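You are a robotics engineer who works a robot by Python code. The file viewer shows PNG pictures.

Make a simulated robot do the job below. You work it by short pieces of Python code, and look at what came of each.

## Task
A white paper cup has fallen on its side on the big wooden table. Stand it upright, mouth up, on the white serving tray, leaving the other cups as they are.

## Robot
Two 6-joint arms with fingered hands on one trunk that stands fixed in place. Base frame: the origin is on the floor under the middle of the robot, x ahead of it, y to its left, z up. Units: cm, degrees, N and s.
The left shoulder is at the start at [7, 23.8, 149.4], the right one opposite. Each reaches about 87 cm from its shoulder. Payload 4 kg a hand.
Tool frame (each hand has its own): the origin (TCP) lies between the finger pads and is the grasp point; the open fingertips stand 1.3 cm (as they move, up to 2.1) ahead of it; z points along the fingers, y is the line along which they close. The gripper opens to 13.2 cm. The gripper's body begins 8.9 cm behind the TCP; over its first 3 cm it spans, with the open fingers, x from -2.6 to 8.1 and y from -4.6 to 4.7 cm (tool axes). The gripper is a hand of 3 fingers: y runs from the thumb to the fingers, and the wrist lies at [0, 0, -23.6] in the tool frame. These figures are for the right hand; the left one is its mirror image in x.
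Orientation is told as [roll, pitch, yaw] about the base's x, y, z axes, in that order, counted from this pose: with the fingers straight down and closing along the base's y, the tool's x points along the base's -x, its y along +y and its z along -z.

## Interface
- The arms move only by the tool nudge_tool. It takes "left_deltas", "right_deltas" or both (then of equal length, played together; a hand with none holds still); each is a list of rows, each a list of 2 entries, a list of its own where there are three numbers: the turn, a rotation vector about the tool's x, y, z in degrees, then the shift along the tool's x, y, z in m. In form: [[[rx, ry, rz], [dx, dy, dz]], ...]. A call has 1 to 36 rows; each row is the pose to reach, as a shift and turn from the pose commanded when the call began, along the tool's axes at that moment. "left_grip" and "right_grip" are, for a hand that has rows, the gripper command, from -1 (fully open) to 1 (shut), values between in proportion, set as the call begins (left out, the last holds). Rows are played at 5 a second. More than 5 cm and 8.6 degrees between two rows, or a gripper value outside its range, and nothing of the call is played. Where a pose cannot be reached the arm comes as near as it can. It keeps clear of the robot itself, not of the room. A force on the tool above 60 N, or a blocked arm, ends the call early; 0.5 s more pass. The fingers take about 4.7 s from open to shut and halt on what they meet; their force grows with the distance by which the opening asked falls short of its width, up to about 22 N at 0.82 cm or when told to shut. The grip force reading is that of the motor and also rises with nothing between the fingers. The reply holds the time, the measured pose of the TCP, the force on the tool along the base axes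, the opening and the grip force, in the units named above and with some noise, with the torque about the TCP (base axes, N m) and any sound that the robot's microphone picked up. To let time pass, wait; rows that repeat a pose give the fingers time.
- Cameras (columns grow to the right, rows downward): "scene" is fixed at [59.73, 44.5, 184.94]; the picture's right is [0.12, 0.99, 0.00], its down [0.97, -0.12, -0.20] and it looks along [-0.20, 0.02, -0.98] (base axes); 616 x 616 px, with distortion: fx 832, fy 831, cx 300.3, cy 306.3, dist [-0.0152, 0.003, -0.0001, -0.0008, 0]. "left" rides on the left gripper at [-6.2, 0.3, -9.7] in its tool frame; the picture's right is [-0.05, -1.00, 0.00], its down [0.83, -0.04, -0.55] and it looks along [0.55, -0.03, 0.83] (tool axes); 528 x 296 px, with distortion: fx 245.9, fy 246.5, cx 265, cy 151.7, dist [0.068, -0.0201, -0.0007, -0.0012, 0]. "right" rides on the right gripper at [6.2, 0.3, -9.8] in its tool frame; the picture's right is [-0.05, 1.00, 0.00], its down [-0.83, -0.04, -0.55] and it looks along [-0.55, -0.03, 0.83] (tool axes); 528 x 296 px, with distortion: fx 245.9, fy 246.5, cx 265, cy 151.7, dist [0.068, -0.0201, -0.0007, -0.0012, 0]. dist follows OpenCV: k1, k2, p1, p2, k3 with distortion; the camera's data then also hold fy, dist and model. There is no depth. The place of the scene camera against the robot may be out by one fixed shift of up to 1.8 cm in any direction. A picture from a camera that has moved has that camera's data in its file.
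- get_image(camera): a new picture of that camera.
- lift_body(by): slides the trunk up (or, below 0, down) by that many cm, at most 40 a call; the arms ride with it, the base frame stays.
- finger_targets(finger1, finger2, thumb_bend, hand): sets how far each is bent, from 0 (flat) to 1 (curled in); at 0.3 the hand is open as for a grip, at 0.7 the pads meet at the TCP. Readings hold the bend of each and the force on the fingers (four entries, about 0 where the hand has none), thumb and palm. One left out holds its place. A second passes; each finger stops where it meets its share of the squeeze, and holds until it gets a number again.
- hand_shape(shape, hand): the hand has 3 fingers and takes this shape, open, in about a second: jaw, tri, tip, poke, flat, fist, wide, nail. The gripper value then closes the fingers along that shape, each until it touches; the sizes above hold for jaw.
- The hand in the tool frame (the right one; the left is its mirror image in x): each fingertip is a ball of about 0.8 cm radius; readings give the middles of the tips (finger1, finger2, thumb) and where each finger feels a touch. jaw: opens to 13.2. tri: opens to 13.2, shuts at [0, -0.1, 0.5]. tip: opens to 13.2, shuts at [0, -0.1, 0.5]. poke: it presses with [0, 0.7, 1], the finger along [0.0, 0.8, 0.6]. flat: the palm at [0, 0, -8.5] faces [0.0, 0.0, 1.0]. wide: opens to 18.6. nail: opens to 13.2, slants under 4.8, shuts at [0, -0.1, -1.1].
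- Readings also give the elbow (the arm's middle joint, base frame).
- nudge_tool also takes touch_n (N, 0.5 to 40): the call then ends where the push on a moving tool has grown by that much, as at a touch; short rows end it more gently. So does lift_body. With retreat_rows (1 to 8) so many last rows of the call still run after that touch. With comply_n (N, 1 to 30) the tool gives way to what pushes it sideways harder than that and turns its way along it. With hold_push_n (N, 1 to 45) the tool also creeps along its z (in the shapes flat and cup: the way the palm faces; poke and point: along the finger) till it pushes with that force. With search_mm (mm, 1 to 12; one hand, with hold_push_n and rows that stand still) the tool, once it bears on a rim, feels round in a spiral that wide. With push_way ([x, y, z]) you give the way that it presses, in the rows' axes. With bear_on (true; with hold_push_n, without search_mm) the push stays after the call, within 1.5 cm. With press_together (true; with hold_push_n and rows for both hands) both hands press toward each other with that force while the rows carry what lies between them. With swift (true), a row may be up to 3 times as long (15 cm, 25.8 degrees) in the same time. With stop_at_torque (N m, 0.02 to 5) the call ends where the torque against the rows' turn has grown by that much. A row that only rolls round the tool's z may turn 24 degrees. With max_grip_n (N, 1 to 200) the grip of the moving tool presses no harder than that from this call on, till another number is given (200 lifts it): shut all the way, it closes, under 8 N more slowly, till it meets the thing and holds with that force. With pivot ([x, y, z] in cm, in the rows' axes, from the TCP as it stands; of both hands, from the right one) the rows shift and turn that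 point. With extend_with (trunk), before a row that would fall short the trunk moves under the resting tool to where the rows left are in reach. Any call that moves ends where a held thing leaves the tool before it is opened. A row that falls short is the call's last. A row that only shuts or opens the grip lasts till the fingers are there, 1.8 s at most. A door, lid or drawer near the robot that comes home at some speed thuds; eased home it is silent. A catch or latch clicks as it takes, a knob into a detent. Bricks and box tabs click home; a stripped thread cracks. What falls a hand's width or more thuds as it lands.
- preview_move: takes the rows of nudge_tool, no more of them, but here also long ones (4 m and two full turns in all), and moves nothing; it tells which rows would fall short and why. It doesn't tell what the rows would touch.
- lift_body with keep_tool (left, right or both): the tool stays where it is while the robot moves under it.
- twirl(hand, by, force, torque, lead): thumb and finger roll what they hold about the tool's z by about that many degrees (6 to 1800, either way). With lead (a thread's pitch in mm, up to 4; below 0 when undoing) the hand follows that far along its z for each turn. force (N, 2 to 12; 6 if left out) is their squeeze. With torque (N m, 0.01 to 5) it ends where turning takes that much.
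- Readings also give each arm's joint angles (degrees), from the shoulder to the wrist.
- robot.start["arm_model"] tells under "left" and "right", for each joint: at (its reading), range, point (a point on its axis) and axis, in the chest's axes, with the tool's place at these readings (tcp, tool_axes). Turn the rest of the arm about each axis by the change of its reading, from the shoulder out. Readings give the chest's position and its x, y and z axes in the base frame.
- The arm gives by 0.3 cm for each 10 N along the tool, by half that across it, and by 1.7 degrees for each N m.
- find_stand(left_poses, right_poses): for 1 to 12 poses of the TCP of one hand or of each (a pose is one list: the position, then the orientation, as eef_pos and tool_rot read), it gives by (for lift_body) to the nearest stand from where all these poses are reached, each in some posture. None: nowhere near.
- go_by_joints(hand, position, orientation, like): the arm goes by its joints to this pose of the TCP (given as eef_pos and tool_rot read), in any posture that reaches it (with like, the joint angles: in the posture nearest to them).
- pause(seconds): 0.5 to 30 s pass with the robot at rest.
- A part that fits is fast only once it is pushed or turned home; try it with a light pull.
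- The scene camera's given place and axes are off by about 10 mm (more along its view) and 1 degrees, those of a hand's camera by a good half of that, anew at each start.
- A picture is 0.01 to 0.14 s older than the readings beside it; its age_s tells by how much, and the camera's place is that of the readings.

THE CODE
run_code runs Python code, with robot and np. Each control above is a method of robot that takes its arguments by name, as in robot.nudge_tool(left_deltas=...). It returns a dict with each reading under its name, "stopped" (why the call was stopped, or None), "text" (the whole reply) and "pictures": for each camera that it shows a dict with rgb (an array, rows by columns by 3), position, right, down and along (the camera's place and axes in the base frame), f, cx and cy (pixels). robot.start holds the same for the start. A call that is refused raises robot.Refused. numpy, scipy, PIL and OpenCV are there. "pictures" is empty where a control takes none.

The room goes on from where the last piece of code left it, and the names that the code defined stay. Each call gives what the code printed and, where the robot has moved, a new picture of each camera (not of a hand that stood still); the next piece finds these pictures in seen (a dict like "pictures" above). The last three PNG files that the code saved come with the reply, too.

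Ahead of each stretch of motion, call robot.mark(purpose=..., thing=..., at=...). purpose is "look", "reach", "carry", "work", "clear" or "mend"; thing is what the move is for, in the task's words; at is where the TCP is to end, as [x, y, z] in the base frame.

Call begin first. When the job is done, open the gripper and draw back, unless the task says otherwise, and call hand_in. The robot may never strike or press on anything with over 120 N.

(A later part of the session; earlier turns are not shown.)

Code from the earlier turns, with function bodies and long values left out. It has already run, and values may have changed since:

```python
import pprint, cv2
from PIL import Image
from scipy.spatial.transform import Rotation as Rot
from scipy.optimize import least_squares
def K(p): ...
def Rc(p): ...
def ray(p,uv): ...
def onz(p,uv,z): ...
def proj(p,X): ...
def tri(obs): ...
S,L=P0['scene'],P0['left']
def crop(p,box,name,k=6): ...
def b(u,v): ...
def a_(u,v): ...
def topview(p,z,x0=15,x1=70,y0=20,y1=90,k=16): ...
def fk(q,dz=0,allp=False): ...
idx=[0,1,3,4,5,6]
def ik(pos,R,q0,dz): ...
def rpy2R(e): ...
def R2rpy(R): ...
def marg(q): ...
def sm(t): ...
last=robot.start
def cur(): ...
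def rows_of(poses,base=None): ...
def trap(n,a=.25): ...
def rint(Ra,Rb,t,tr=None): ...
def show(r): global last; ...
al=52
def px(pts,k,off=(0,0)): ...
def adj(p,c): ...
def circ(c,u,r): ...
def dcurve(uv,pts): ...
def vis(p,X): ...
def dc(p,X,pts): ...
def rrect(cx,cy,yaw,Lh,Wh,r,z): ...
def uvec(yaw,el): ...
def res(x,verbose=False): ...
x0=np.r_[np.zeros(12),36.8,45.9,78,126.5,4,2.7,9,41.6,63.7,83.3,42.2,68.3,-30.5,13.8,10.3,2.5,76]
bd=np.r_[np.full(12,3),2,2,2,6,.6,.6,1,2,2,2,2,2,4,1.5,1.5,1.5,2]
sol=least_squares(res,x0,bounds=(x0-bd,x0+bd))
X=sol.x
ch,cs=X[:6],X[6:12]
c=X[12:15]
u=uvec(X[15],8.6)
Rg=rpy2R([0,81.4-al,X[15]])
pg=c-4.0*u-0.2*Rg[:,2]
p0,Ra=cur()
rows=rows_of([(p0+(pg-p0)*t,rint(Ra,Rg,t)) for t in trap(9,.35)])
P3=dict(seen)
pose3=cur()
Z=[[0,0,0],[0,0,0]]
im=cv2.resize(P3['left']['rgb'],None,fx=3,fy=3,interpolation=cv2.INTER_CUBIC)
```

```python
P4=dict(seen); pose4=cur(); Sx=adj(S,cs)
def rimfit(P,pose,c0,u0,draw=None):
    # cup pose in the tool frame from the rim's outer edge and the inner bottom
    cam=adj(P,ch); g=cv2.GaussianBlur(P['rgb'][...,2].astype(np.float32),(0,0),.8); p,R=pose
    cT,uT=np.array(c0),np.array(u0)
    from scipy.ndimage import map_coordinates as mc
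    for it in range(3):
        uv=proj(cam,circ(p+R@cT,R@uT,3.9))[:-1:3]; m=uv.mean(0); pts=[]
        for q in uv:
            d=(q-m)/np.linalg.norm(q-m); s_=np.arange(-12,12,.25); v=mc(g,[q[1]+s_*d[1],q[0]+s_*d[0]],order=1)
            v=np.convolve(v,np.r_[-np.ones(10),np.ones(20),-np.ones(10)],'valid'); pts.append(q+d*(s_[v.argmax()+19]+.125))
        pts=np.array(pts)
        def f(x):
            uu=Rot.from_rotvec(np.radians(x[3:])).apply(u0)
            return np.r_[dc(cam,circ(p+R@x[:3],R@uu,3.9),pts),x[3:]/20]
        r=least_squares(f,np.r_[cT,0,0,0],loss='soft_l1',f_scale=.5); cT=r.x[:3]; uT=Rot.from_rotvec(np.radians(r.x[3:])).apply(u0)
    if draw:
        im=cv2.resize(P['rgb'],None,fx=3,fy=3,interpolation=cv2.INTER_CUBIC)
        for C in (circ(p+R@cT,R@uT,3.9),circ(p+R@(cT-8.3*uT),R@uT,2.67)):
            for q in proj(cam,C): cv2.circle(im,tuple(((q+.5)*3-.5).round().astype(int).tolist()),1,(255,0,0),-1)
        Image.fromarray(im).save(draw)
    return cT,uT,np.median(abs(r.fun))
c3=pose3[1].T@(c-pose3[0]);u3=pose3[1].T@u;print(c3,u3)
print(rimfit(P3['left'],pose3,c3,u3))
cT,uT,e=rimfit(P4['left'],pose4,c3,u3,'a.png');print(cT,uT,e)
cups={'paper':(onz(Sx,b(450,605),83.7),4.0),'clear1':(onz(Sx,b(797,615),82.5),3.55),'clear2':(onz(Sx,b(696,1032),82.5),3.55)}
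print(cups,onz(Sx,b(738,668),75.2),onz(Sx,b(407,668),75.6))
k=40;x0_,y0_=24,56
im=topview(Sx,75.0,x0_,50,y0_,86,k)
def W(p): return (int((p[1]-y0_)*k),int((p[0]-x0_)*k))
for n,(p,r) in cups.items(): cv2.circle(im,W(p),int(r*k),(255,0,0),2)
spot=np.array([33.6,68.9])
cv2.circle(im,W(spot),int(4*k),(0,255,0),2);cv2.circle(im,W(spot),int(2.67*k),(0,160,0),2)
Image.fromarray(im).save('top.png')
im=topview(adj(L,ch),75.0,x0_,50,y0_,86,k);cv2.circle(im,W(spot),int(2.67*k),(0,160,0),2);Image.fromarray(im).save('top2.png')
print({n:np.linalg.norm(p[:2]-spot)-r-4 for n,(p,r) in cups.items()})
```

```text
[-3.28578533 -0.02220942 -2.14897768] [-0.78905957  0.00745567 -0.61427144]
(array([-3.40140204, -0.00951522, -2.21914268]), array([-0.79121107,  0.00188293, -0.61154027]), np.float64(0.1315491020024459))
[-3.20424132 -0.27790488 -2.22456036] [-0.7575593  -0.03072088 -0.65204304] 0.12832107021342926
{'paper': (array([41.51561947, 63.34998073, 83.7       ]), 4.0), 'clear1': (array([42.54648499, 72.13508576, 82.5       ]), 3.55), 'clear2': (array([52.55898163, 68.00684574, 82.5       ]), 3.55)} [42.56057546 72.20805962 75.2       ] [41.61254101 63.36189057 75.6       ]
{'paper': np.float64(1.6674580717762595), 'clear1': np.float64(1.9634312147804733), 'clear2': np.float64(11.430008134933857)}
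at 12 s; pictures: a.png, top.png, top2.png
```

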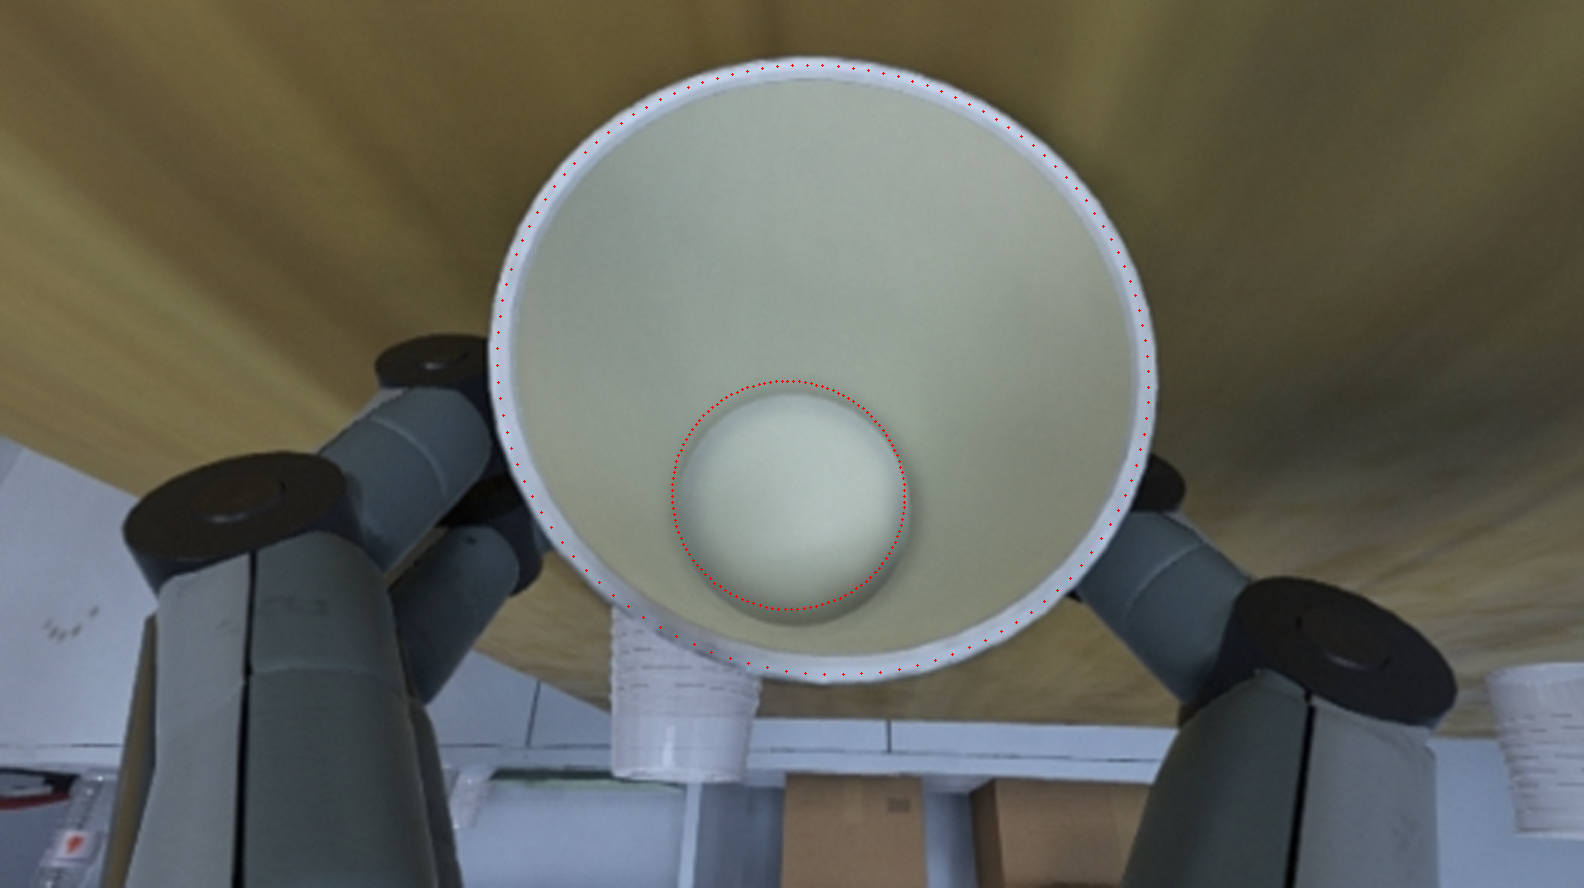

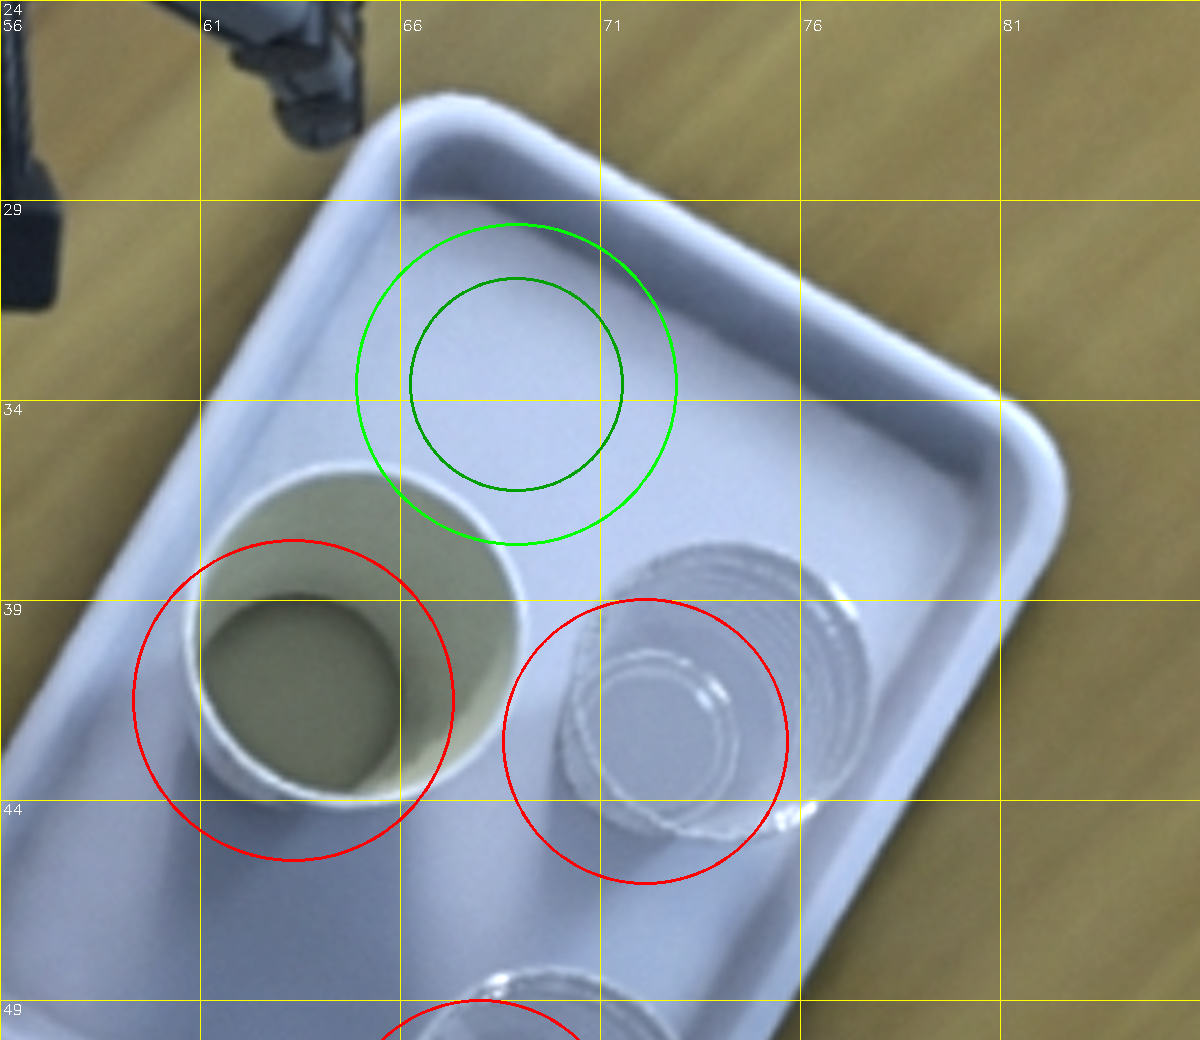

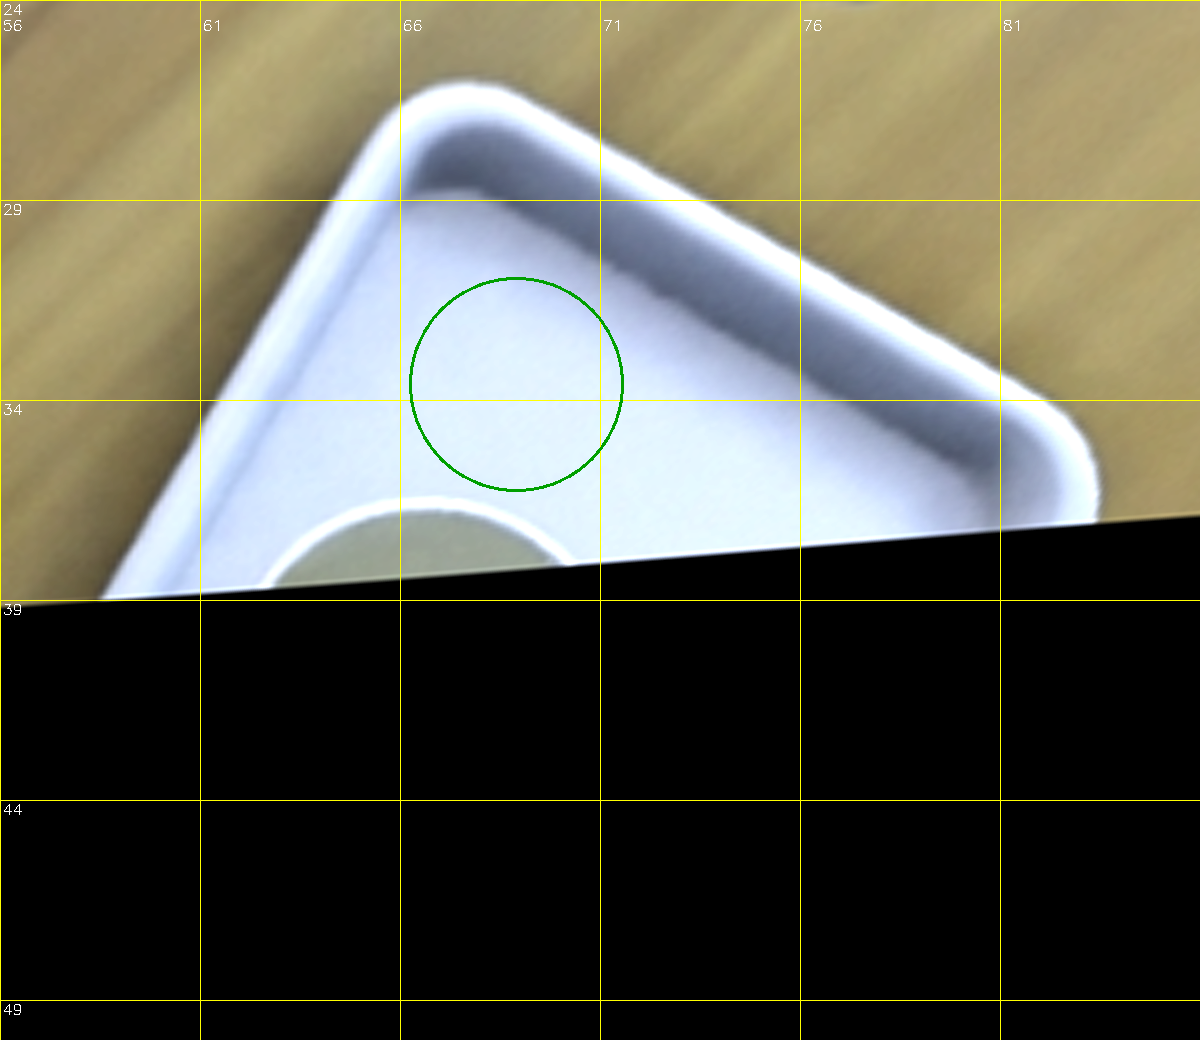

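```python
uT=np.array([-0.783,-0.015,-0.622]);uT/=np.linalg.norm(uT);H=8.85
spot=np.array([33.6,68.7])
def place_pose(yaw,zbase,xy=None):
    xy=spot if xy is None else xy
    R=rpy2R([0,-52,yaw]); v=R@uT; ax=np.cross(v,[0,0,1]); R=Rot.from_rotvec(ax/np.linalg.norm(ax)*np.arcsin(np.linalg.norm(ax))).as_matrix()@R
    return np.r_[xy,zbase]-R@(cT-H*uT),R
cupT=np.vstack([circ(cT-H*f*uT,uT,4-1.33*f)[::4] for f in (0,.25,.5,.75,1)])
handT=np.array([[x,y,z] for x,sg in((-1.2,1),(1.2,1),(0,-1)) for y,z in ((sg*4.3,.5),(sg*5.8,-1.2),(sg*6.3,-3.5),(sg*5,-7),(sg*3.5,-10))])
def clear(p,R):
    out=[]
    for PT,rad in((cupT,0),(handT,1.3)):
        Wp=p+PT@R.T; m=9e9
        for n,(cc,r) in cups.items():
            d=np.hypot(np.maximum(np.linalg.norm(Wp[:,:2]-cc[:2],axis=1)-r,0),np.maximum(Wp[:,2]-cc[2]-.2,0)).min()-rad; m=min(m,d)
        out+=[m,Wp[:,2].min()-rad]
    return np.round(out,1)
qg=np.array(last['left_joint angles']); print(fk(qg,-13)[0],cur()[0])
ph,Rh=place_pose(10,81.8,spot+[-.6,0]); print(ph,R2rpy(Rh))
qh,e=ik(ph,Rh,[-50,70,0,70,-130,-20,-60],-13);print(qh,e)
ql,e=ik(pose4[0]+[-2,2,9],pose4[1],qg,-13);print(ql,e)
qg_,e=ik(*pose4,qg,-13)
poses=[];qs=[]
for t in trap(28,.2):
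    q=qg_*(1-t)**3+ql*3*t*(1-t)**2+(ql+qh)/2*3*t*t*(1-t)+qh*t**3
    p,R=fk(q,-13);R=Rot.from_matrix(R).as_matrix()
    step=np.degrees(Rot.from_matrix(R.T@(poses[-1][1] if poses else pose4[1])).magnitude())
    poses.append((p,R));qs.append(q);print(round(t,2),q[idx].round(0),p.round(1),(R@uT).round(2),clear(p,R),round(step,1))
print(robot.preview_move(left_deltas=rows_of(poses))['text'])
```

```text
[39.04873201 42.5581194  78.43644411] [39.2  42.64 78.4 ]
[32.71448129 68.87251552 86.75361965] [ -1.38146325 -51.52894059  11.08513175]
[ -51.23118613   69.1951619     0.           71.14168085 -138.14030902  -21.4664108   -52.58641526] 1.8029664030052363e-14
[-31.38649632  68.29220703   0.          94.60965854 -82.71996187  44.53631277  21.86143667] 5.24219020077656e-14
0.0 [ -13.   43.   78. -103.   57.   13.] [39.2 42.8 78.5] [-0.58  0.8   0.16] [11.  74.8  9.6 76.2] 0.1
0.02 [ -14.   44.   79. -103.   57.   14.] [39.1 43.1 78.8] [-0.58  0.8   0.16] [10.6 75.2  9.3 76.5] 0.3
0.04 [ -15.   45.   80. -102.   56.   14.] [38.9 43.7 79.4] [-0.58  0.8   0.16] [10.1 75.7  8.9 77. ] 0.5
0.06 [ -17.   47.   81. -100.   55.   14.] [38.7 44.4 80. ] [-0.58  0.79  0.17] [ 9.4 76.3  8.4 77.6] 0.8
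0.1 [-18.  50.  82. -99.  53.  15.] [38.5 45.3 80.7] [-0.58  0.79  0.18] [ 8.5 77.   7.8 78.2] 1.3
0.14 [-21.  52.  83. -98.  51.  14.] [38.2 46.4 81.4] [-0.58  0.79  0.19] [ 7.5 77.6  6.9 78.7] 2.0
0.19 [-23.  55.  85. -97.  48.  14.] [38.  47.5 81.9] [-0.57  0.79  0.21] [ 6.4 78.   6.1 79.1] 2.5
0.23 [-25.  57.  85. -96.  45.  12.] [37.7 48.7 82.2] [-0.56  0.8   0.23] [ 5.3 78.2  5.4 79.3] 3.1
0.28 [-27.  59.  86. -96.  43.  11.] [37.5 50.  82.4] [-0.54  0.8   0.26] [ 4.2 78.4  4.7 79.3] 3.6
0.32 [-28.  60.  86. -97.  39.   9.] [37.4 51.3 82.5] [-0.52  0.8   0.29] [ 3.  78.4  3.9 79.3] 4.2
0.37 [-30.  62.  86. -98.  36.   7.] [37.2 52.8 82.6] [-0.49  0.8   0.33] [ 1.7 78.3  3.  79.2] 4.8
0.41 [-32.  63.  86. -99.  33.   4.] [37.  54.3 82.7] [-0.46  0.8   0.37] [ 0.5 78.2  2.2 79.1] 5.3
0.46 [ -34.   64.   86. -101.   29.    1.] [36.9 55.9 82.8] [-0.43  0.8   0.42] [ 0.  78.1  1.1 79. ] 5.8
0.5 [ -35.   65.   85. -103.   26.   -2.] [36.8 57.5 82.8] [-0.39  0.79  0.48] [ 0.  78.  -0.1 79. ] 6.3
0.54 [ -37.   66.   84. -105.   22.   -6.] [36.6 59.1 83. ] [-0.35  0.77  0.54] [ 0.  78.  -0.5 79.1] 6.8
0.59 [ -38.   67.   84. -107.   18.  -10.] [36.5 60.7 83.2] [-0.31  0.74  0.6 ] [ 0.  78.  -0.2 79.2] 7.3
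0.63 [ -40.   67.   83. -110.   14.  -14.] [36.3 62.3 83.5] [-0.26  0.7   0.66] [ 0.  78.2  0.1 79.3] 7.7
0.68 [ -41.   68.   82. -113.   10.  -18.] [36.1 63.7 83.8] [-0.21  0.65  0.73] [ 0.  78.4  0.4 79.5] 8.1
0.72 [ -43.   68.   80. -116.    6.  -23.] [35.8 65.  84.2] [-0.17  0.59  0.79] [ 0.  78.6  0.7 79.9] 8.4
0.77 [ -44.   69.   79. -119.    1.  -27.] [35.5 66.2 84.6] [-0.12  0.51  0.85] [ 0.  79.   1.  80.4] 8.7
0.81 [ -46.   69.   78. -123.   -3.  -32.] [35.2 67.2 85.1] [-0.08  0.43  0.9 ] [ 0.  79.5  1.2 81. ] 8.9
0.86 [ -47.   69.   76. -126.   -7.  -37.] [34.7 67.9 85.5] [-0.05  0.33  0.94] [ 0.3 80.   1.4 81.7] 9.1
0.9 [ -48.   69.   75. -130.  -12.  -42.] [34.2 68.5 85.9] [-0.02  0.23  0.97] [ 1.2 80.5  1.7 82.4] 9.1
0.94 [ -49.   69.   73. -133.  -15.  -45.] [33.7 68.7 86.3] [-0.01  0.15  0.99] [ 1.9 81.   2.1 83.1] 7.5
0.96 [ -50.   69.   72. -135.  -18.  -49.] [33.3 68.9 86.5] [-0.    0.08  1.  ] [ 2.4 81.3  2.6 83.5] 5.9
0.98 [ -51.   69.   72. -137.  -20.  -51.] [33.  68.9 86.6] [0.   0.04 1.  ] [ 2.8 81.6  3.  83.9] 4.2
1.0 [ -51.   69.   71. -138.  -21.  -52.] [32.8 68.9 86.7] [0.   0.01 1.  ] [ 3.  81.7  3.2 84.1] 2.5
1.0 [ -51.   69.   71. -138.  -21.  -53.] [32.7 68.9 86.8] [-0.  0.  1.] [ 3.1 81.8  3.3 84.1] 0.8
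every row is in reach
left fingertips at the last pose, as now bent (base frame): [[33.2, 72.7, 87.2], [31.7, 72.3, 85.3], [33.7, 64.9, 86.5]]
at 12 s; pictures: scene
```

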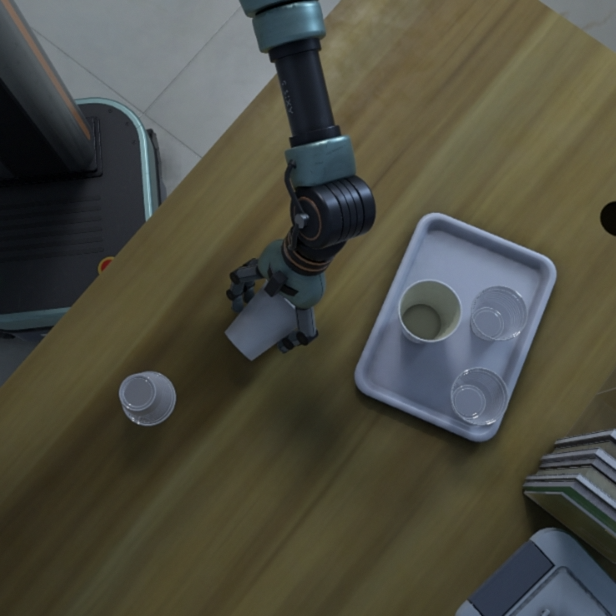

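```python
from math import comb
def clear_raw(p,R):
    m=9e9;zl=9e9
    for PT,rad in((cupT,0),(handT,1.3)):
        Wp=p+PT@R.T
        for n,(cc,r) in cups.items():
            m=min(m,np.hypot(np.maximum(np.linalg.norm(Wp[:,:2]-cc[:2],axis=1)-r,0),np.maximum(Wp[:,2]-cc[2]-.2,0)).min()-rad)
        zl=min(zl,Wp[:,2].min()-rad)
    return m,zl
def bez(C,t): n=len(C)-1; return sum(comb(n,i)*t**i*(1-t)**(n-i)*C[i] for i in range(n+1))
ph,Rh=place_pose(10,82.3,spot+[-.8,0])
qh,e=ik(ph,Rh,qh,-13);print(qh,e)
q1,_=ik(pose4[0]+[-1.5,1.5,7],pose4[1],qg,-13)
def ctrl(x):
    a=np.zeros(7);b_=np.zeros(7);a[idx]=x[:6];b_[idx]=x[6:];return [qg_,q1,a,b_,qh]
ts=np.linspace(0,1,17)
def cost(x):
    C=ctrl(x);Q=np.array([bez(C,t) for t in ts]);PP=[fk(q,-13) for q in Q];r=[]
    for t,q,(p,R) in zip(ts,Q,PP):
        m,zl=clear_raw(p,R); need=5.5 if t<.82 else 5.5-(t-.82)/.18*2.2
        r+=[8*max(0,need-m),8*max(0,min(81.5,74.7+t*18)-zl),3*max(0,-60-q[0])]
    Pp=np.array([p for p,R in PP])
    return np.r_[r,np.diff(Q,axis=0).ravel()*.3,np.diff(Q,2,axis=0).ravel(),np.diff(Pp,axis=0).ravel(),4*np.diff(Pp,2,axis=0).ravel()]
xi=np.r_[(q1*2/3+qh/3)[idx]+[-15,8,5,0,0,0],(q1/3+qh*2/3)[idx]+[-15,8,5,0,0,0]]
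so=least_squares(cost,xi,max_nfev=40);C=ctrl(so.x)
tt=np.linspace(0,1,201);PP=[fk(bez(C,t),-13) for t in tt]
ds=[np.hypot(np.linalg.norm(a[0]-b_[0])/2.6,np.degrees(Rot.from_matrix(a[1].T@b_[1]).magnitude())/7) for a,b_ in zip(PP[:-1],PP[1:])]
ss=np.r_[0,np.cumsum(ds)];print(ss[-1]);ss/=ss[-1]
poses=[]
for t in np.interp(trap(32,.15),ss,tt):
    q=bez(C,t);p,R=fk(q,-13);R=Rot.from_matrix(R).as_matrix()
    step=np.degrees(Rot.from_matrix(R.T@(poses[-1][1] if poses else pose4[1])).magnitude())
    poses.append((p,R));print(round(t,2),q[idx].round(0),p.round(1),(R@uT).round(2),clear(p,R),round(step,1))
pv=robot.preview_move(left_deltas=rows_of(poses));print(pv)
```

```text
[ -54.2165044    71.3774693     0.           72.34941735 -131.39241719  -22.7365527   -56.68218322] 2.9325890045929878e-12
26.093120678887967
0.01 [ -14.   43.   78. -103.   57.   14.] [39.2 42.8 78.6] [-0.58  0.8   0.16] [10.9 74.9  9.6 76.3] 0.1
0.03 [ -15.   45.   80. -102.   56.   14.] [39.1 43.2 79.2] [-0.58  0.8   0.16] [10.5 75.5  9.2 76.8] 0.6
0.06 [ -17.   47.   82. -101.   54.   14.] [39.1 43.9 80.1] [-0.58  0.8   0.16] [ 9.9 76.4  9.  77.6] 1.7
0.11 [ -19.   50.   85. -100.   51.   14.] [39.3 44.5 81.2] [-0.57  0.8   0.17] [ 9.2 77.5  8.8 78.5] 3.5
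0.16 [ -23.   52.   88. -100.   45.   13.] [39.6 45.1 82.3] [-0.56  0.81  0.17] [ 8.6 78.6  8.9 79.2] 5.3
0.2 [ -26.   55.   91. -100.   39.   11.] [39.9 45.4 83.2] [-0.53  0.83  0.18] [ 8.3 79.5  9.5 79.7] 6.1
0.25 [ -29.   57.   93. -101.   33.    9.] [40.2 45.7 83.9] [-0.51  0.84  0.19] [ 8.  80.2 10.2 80.1] 6.3
0.29 [ -33.   58.   95. -102.   26.    7.] [40.3 45.9 84.6] [-0.48  0.85  0.21] [ 7.9 80.8 10.8 80.4] 6.4
0.33 [ -36.   60.   97. -104.   20.    4.] [40.3 46.1 85.2] [-0.46  0.86  0.23] [ 7.7 81.4 11.4 80.7] 6.5
0.37 [ -39.   61.   98. -106.   14.    1.] [40.2 46.3 85.7] [-0.44  0.86  0.25] [ 7.5 81.8 11.7 81.1] 6.5
0.41 [ -42.   62.   99. -107.    8.   -2.] [40.  46.7 86.2] [-0.41  0.87  0.28] [ 7.2 82.2 11.4 81.4] 6.5
0.44 [ -44.   63.   99. -109.    2.   -5.] [39.5 47.1 86.7] [-0.39  0.86  0.32] [ 6.9 82.6 10.6 81.7] 6.4
0.48 [ -47.   63.   99. -112.   -4.   -8.] [39.  47.7 87.1] [-0.37  0.86  0.36] [ 6.6 82.8  9.8 81.9] 6.3
0.52 [ -49.   64.   98. -114.   -9.  -12.] [38.3 48.3 87.4] [-0.35  0.84  0.41] [ 6.3 83.   9.  82.1] 6.1
0.55 [ -52.   64.   97. -116.  -14.  -15.] [37.4 49.1 87.7] [-0.34  0.82  0.46] [ 6.1 83.1  8.2 82.1] 6.0
0.59 [ -54.   65.   96. -118.  -19.  -18.] [36.5 49.9 87.8] [-0.32  0.8   0.51] [ 5.9 83.1  7.4 82.1] 5.8
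0.62 [ -55.   65.   95. -120.  -22.  -21.] [35.6 50.8 87.9] [-0.3   0.77  0.56] [ 6.  83.   6.8 82.2] 5.6
0.65 [ -57.   65.   93. -122.  -26.  -24.] [34.6 51.9 87.9] [-0.29  0.73  0.62] [ 6.1 82.9  6.3 82.2] 5.5
0.68 [ -58.   65.   91. -123.  -29.  -27.] [33.6 53.  87.9] [-0.27  0.69  0.67] [ 6.2 82.7  5.9 82.3] 5.4
0.71 [ -59.   66.   89. -125.  -31.  -30.] [32.6 54.1 87.8] [-0.25  0.64  0.72] [ 6.1 82.5  5.8 82.3] 5.3
0.75 [ -60.   66.   87. -127.  -33.  -33.] [31.7 55.4 87.6] [-0.23  0.59  0.77] [ 5.9 82.2  5.8 82.4] 5.2
0.78 [ -60.   66.   85. -128.  -34.  -36.] [31.  56.8 87.4] [-0.21  0.53  0.82] [ 5.7 81.9  6.  82.5] 5.2
0.81 [ -61.   66.   83. -129.  -35.  -39.] [30.3 58.2 87.2] [-0.19  0.47  0.86] [ 5.3 81.7  6.2 82.6] 5.2
0.84 [ -61.   67.   81. -130.  -35.  -41.] [29.9 59.8 87. ] [-0.16  0.4   0.9 ] [ 4.9 81.5  6.6 82.6] 5.1
0.87 [ -60.   67.   79. -131.  -34.  -44.] [29.7 61.4 86.8] [-0.13  0.33  0.93] [ 4.6 81.3  6.9 82.7] 5.1
0.9 [ -59.   68.   77. -131.  -33.  -47.] [29.7 63.1 86.7] [-0.11  0.26  0.96] [ 4.3 81.3  6.9 82.9] 5.0
0.93 [ -58.   69.   75. -132.  -31.  -50.] [30.1 64.7 86.7] [-0.08  0.18  0.98] [ 4.  81.3  6.  83.2] 4.8
0.95 [ -57.   70.   74. -132.  -28.  -52.] [30.7 66.3 86.7] [-0.05  0.11  0.99] [ 3.7 81.5  5.2 83.6] 4.4
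0.97 [ -56.   70.   73. -132.  -26.  -54.] [31.4 67.5 86.9] [-0.03  0.06  1.  ] [ 3.5 81.8  4.5 84. ] 3.2
0.99 [ -55.   71.   73. -132.  -24.  -56.] [32.  68.3 87.1] [-0.01  0.03  1.  ] [ 3.4 82.1  4.1 84.3] 2.2
1.0 [ -54.   71.   72. -131.  -23.  -56.] [32.4 68.7 87.2] [-0.    0.01  1.  ] [ 3.3 82.2  3.8 84.6] 1.3
1.0 [ -54.   71.   72. -131.  -23.  -57.] [32.5 68.9 87.3] [-0.  0.  1.] [ 3.3 82.3  3.8 84.6] 0.4
{'stopped': None, 'text': 'every row is in reach\nleft fingertips at the last pose, as now bent (base frame): [[33.0, 72.7, 87.7], [31.5, 72.3, 85.8], [33.5, 64.9, 87.0]]', 'every row is in reach': '', 'left fingertips at the last pose, as now bent (base frame)': [[33.0, 72.7, 87.7], [31.5, 72.3, 85.8], [33.5, 64.9, 87.0]], 'pictures': {}}
at 12 s; pictures: scene
```

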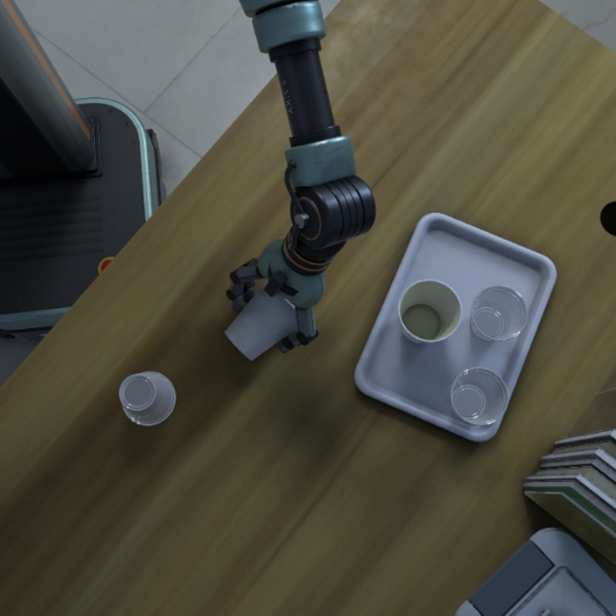

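```python
pp,Rp=place_pose(10,75.0)
robot.mark(purpose='carry',thing='white paper cup',at=pp.round(1).tolist())
show(robot.nudge_tool(left_deltas=rows_of(poses[:17])))
p,R=cur(); q=np.array(last['left_joint angles'])
err=np.linalg.norm(p-poses[16][0]),np.degrees(Rot.from_matrix(R.T@poses[16][1]).magnitude());print(err)
if last['stopped'] is None and q[5]<-10 and err[0]<1 and err[1]<3 and last['left_opening']>5.5:
    show(robot.nudge_tool(left_deltas=rows_of(poses[17:],poses[16])))
```

```text
stopped None
clock 16.2
left_eef_pos [35.53, 50.93, 87.85]
left_tool_rot [-58.0, -17.3, 73.0]
left_contact_force [-0.2, -0.4, 0.9]
left_moment [-0.01, -0.06, 0.0]
left_opening 5.53
left_gripper_force 3.6
left_shape jaw
left_bend [0.55, 0.55, 0.51]
left_finger forces [1.6, 1.1, 0.0, 0.0, 2.6, 0.0]
left_fingertips [[-1.19, 3.34, 0.47], [1.17, 3.24, 0.55], [0.0, -3.88, 0.54]]
left_touch [[-1.27, 2.68, 0.36], [1.01, 2.65, 0.65], [0.04, -3.24, 0.21]]
left_joint angles [-55.0, 64.0, 0.0, 94.5, -120.9, -22.5, -20.5]
left_elbow [-3.03, 52.5, 125.81]
right_eef_pos [43.19, -23.81, 77.34]
right_contact_force [-0.5, 0.5, 0.7]
left joints allow a turn about the tool's z of [150.0, -190.0]
chest position [0.22, 0.21, 136.49]
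(np.float64(0.10987298187341164), np.float64(0.2975090683372064))
stopped None
clock 19.6
left_eef_pos [32.46, 68.85, 87.0]
left_tool_rot [-2.1, -51.8, 11.9]
left_contact_force [0.7, 0.4, 0.2]
left_moment [0.01, 0.0, 0.01]
left_opening 5.53
left_gripper_force 4.0
left_shape jaw
left_bend [0.55, 0.55, 0.51]
left_finger forces [1.6, 1.0, 0.0, 0.0, 2.6, 0.1]
left_fingertips [[-1.19, 3.34, 0.47], [1.17, 3.24, 0.55], [0.0, -3.88, 0.54]]
left_touch [[-1.22, 2.74, 0.42], [1.07, 2.59, 0.61], [-0.06, -3.21, 0.15]]
left_joint angles [-53.7, 70.6, 0.0, 72.1, -132.5, -23.0, -56.0]
left_elbow [0.13, 54.27, 127.85]
right_eef_pos [43.17, -23.82, 77.34]
right_contact_force [0.2, 0.4, 0.7]
left joints allow a turn about the tool's z of [110.0, -230.0]
chest position [0.23, 0.25, 136.49]
at 20 s; pictures: scene, left
```

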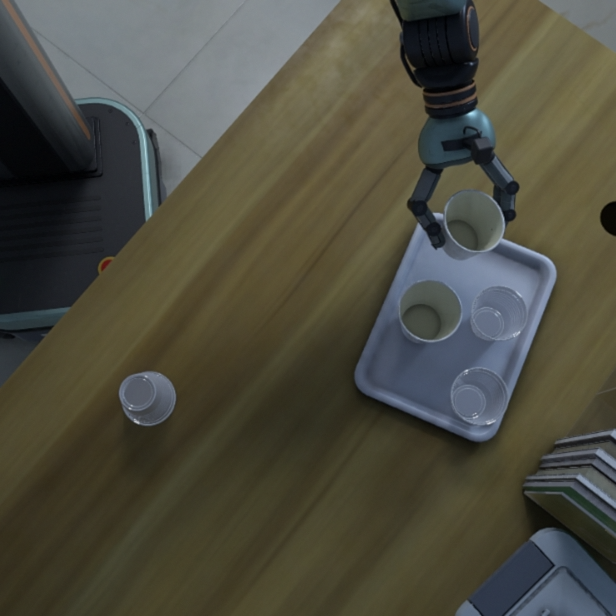

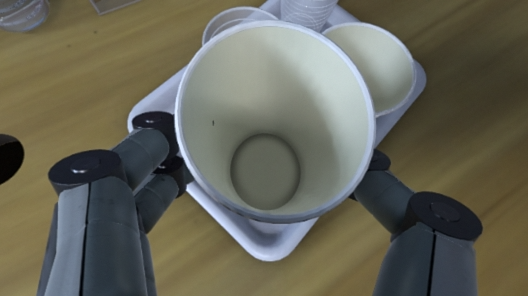

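```python
P5=dict(seen);pose5=cur();p,R=pose5
im=cv2.resize(P5['left']['rgb'],None,fx=3,fy=3,interpolation=cv2.INTER_CUBIC);cam=adj(P5['left'],ch)
up=np.array([0,0,1.])
curves=[circ(p+R@cT,R@uT,3.9),circ(p+R@(cT-8.3*uT),R@uT,2.67),circ(cups['paper'][0],up,3.9),circ(cups['clear1'][0],up,3.45),rrect(*X[22:])]
for C_ in curves:
    for q in proj(cam,C_): cv2.circle(im,tuple(((q+.5)*3-.5).round().astype(int).tolist()),1,(255,0,0),-1)
Image.fromarray(im).save('a.png')
im=cv2.resize(P5['scene']['rgb'][150:300,390:540],None,fx=8,fy=8,interpolation=cv2.INTER_CUBIC)
for C_ in curves:
    for q in proj(Sx,C_[::2]): cv2.circle(im,tuple(((q-(390,150)+.5)*8-.5).round().astype(int).tolist()),1,(255,0,0),-1)
Image.fromarray(im).save('b.png')
print(R@uT,p+R@(cT-H*uT))
```

```text
[-0.00620031  0.00666643  0.99995856] [32.77697741 68.64572496 82.04950233]
at 20 s; pictures: a.png, b.png
```

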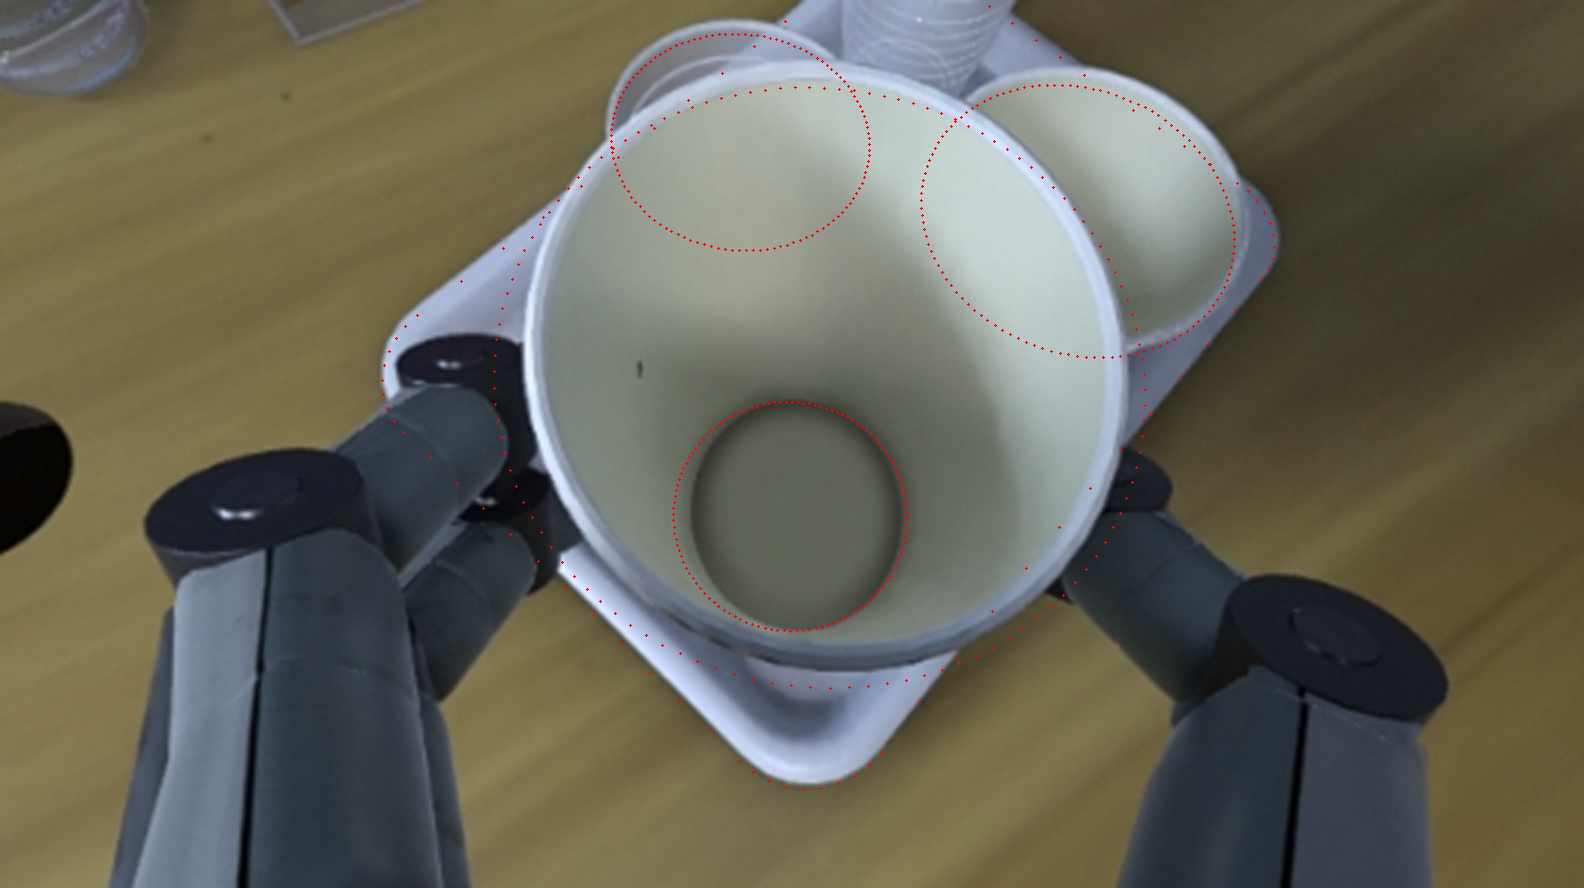

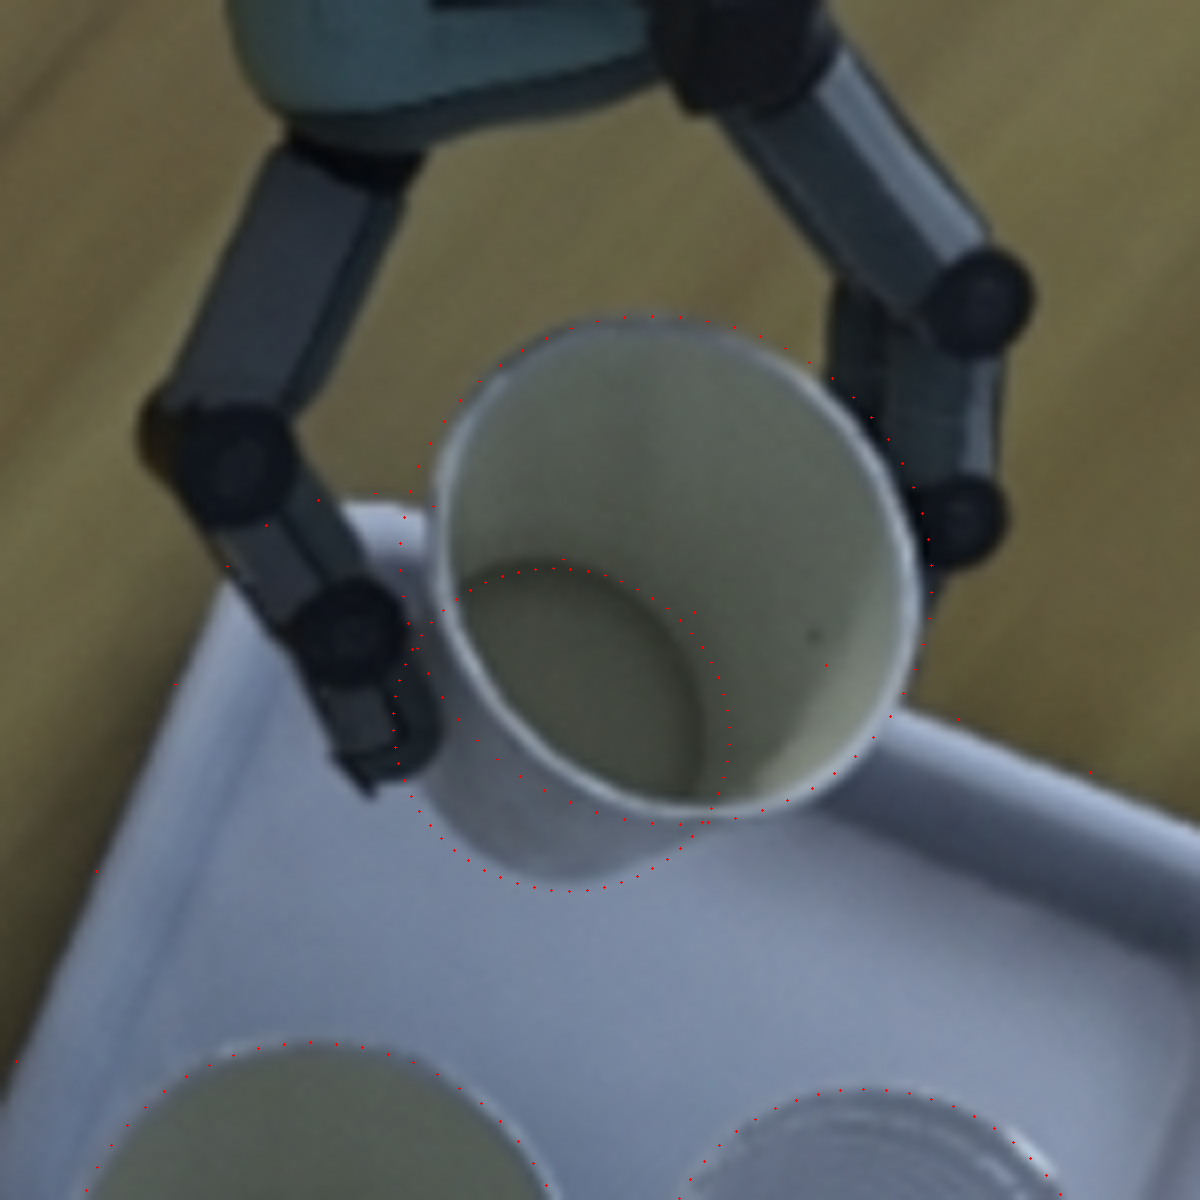

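```python
show(robot.lift_body(by=-5.3))
p0,Ra=cur(); print('base',p0+Ra@(cT-H*uT))
p1,Rp=place_pose(10.5,75.8); p2,_=place_pose(10.5,74.7)
path=[(np.r_[(p0+(p1-p0)*(1-(1-t)**2))[:2],(p0+(p1-p0)*t)[2]],rint(Ra,Rp,t)) for t in (.25,.5,.75,1)]+[(p1+(p2-p1)*t,Rp) for t in np.linspace(0,1,10)[1:]]
pv=robot.preview_move(left_deltas=rows_of(path));print(pv['text'])
if last['stopped'] is None and 'every row is in reach' in pv['text']:
    show(robot.nudge_tool(left_deltas=rows_of(path),touch_n=1.5))
    p,R=cur();print('base',p+R@(cT-H*uT),R@uT)
```

```text
stopped None
clock 20.8
left_eef_pos [32.51, 68.96, 81.81]
left_tool_rot [-2.1, -51.8, 11.9]
left_contact_force [0.0, 0.3, 0.2]
left_moment [-0.02, 0.01, -0.02]
left_opening 5.53
left_gripper_force 4.0
left_shape jaw
left_bend [0.55, 0.55, 0.51]
left_finger forces [1.6, 1.0, 0.0, 0.1, 2.7, 0.1]
left_fingertips [[-1.19, 3.34, 0.47], [1.17, 3.24, 0.55], [0.0, -3.88, 0.54]]
left_touch [[-1.19, 2.62, 0.43], [1.0, 2.52, 0.57], [-0.14, -3.18, 0.14]]
left_joint angles [-53.9, 70.8, 0.0, 72.3, -131.9, -23.0, -56.4]
left_elbow [0.31, 54.09, 122.54]
right_eef_pos [43.2, -23.7, 72.0]
right_contact_force [-0.4, 0.0, -0.7]
chest position [0.16, 0.17, 131.08]
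base [32.82697741 68.75572496 76.85950233]
every row is in reach
left fingertips at the last pose, as now bent (base frame): [[33.9, 72.3, 80.2], [32.4, 71.9, 78.3], [34.4, 65.1, 79.4]]
stopped None
clock 23.6
left_eef_pos [33.4, 68.77, 79.66]
left_tool_rot [-1.3, -51.5, 11.7]
left_contact_force [0.7, 0.5, 0.2]
left_moment [0.01, -0.03, 0.03]
left_opening 5.41
left_gripper_force 4.0
left_shape jaw
left_bend [0.56, 0.56, 0.51]
left_finger forces [1.6, 1.5, 0.0, 0.0, 2.7, 0.0]
left_fingertips [[-1.25, 3.3, 0.5], [1.16, 3.11, 0.56], [0.0, -3.88, 0.54]]
left_touch [[-1.06, 2.6, 0.35], [0.99, 2.51, 0.47], [0.01, -3.19, 0.01]]
left_joint angles [-43.9, 63.5, 0.0, 68.1, -154.7, -18.7, -42.7]
left_elbow [-0.69, 52.22, 118.82]
right_eef_pos [43.2, -23.68, 71.96]
right_contact_force [-0.5, -0.1, 0.4]
left joints allow a turn about the tool's z of [130.0, -210.0]
chest position [0.16, 0.17, 131.08]
base [33.68420081 68.60466113 74.70605984] [ 0.00067447 -0.00076362  0.99999948]
at 24 s; pictures: scene, right, left
```

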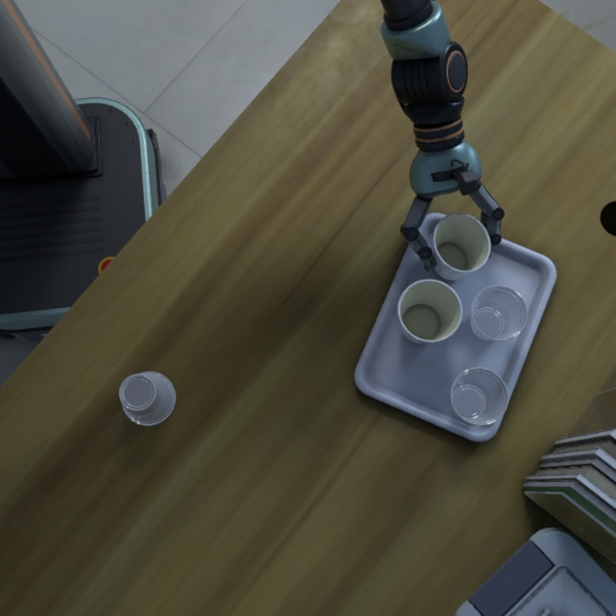

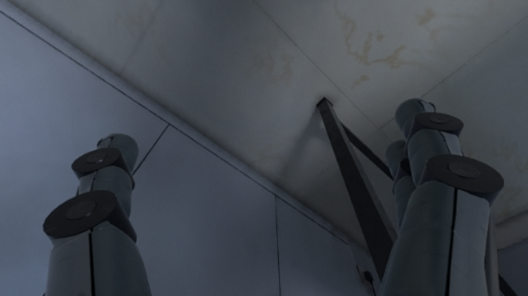

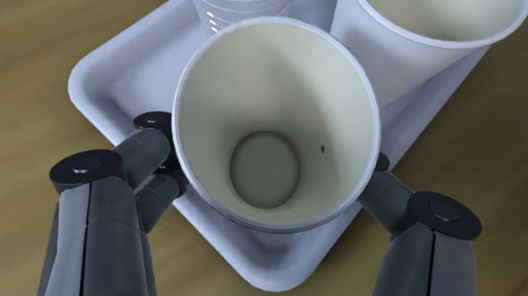

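```python
P6=dict(seen);pose6=cur();p,R=pose6
a5=rimfit(P5['left'],pose5,cT+[0.1,0,.5],uT);a6=rimfit(P6['left'],pose6,cT+[-.1,0,.3],uT)
print(a5,a6,'shift along the cup axis',(a6[0]-a5[0])@uT)
im=cv2.resize(P6['scene']['rgb'][190:350,380:540],None,fx=7,fy=7,interpolation=cv2.INTER_CUBIC)
for C_ in (circ([33.65,68.65,84.0],up,3.9),circ([33.65,68.65,75.15],up,2.67),circ(cups['paper'][0],up,3.9),circ(cups['clear1'][0],up,3.45)):
    for q in proj(Sx,C_[::2]): cv2.circle(im,tuple(((q-(380,190)+.5)*7-.5).round().astype(int).tolist()),1,(255,0,0),-1)
Image.fromarray(im).save('b.png')
Image.fromarray(cv2.resize(np.hstack([P5['left']['rgb'][:260,150:400],P6['left']['rgb'][:260,150:400]]),None,fx=3,fy=3,interpolation=cv2.INTER_CUBIC)).save('a.png')
```

```text
(array([-2.9258408 , -0.5782895 , -1.66046355]), array([-0.66398464, -0.16884878, -0.7284329 ]), np.float64(0.3779718797976221)) (array([-2.81563835, -0.42692421, -1.83247455]), array([-0.67805571, -0.04814409, -0.73343207]), np.float64(0.8269822945134264)) shift along the cup axis 0.01843002108295309
at 24 s; pictures: b.png, a.png
```

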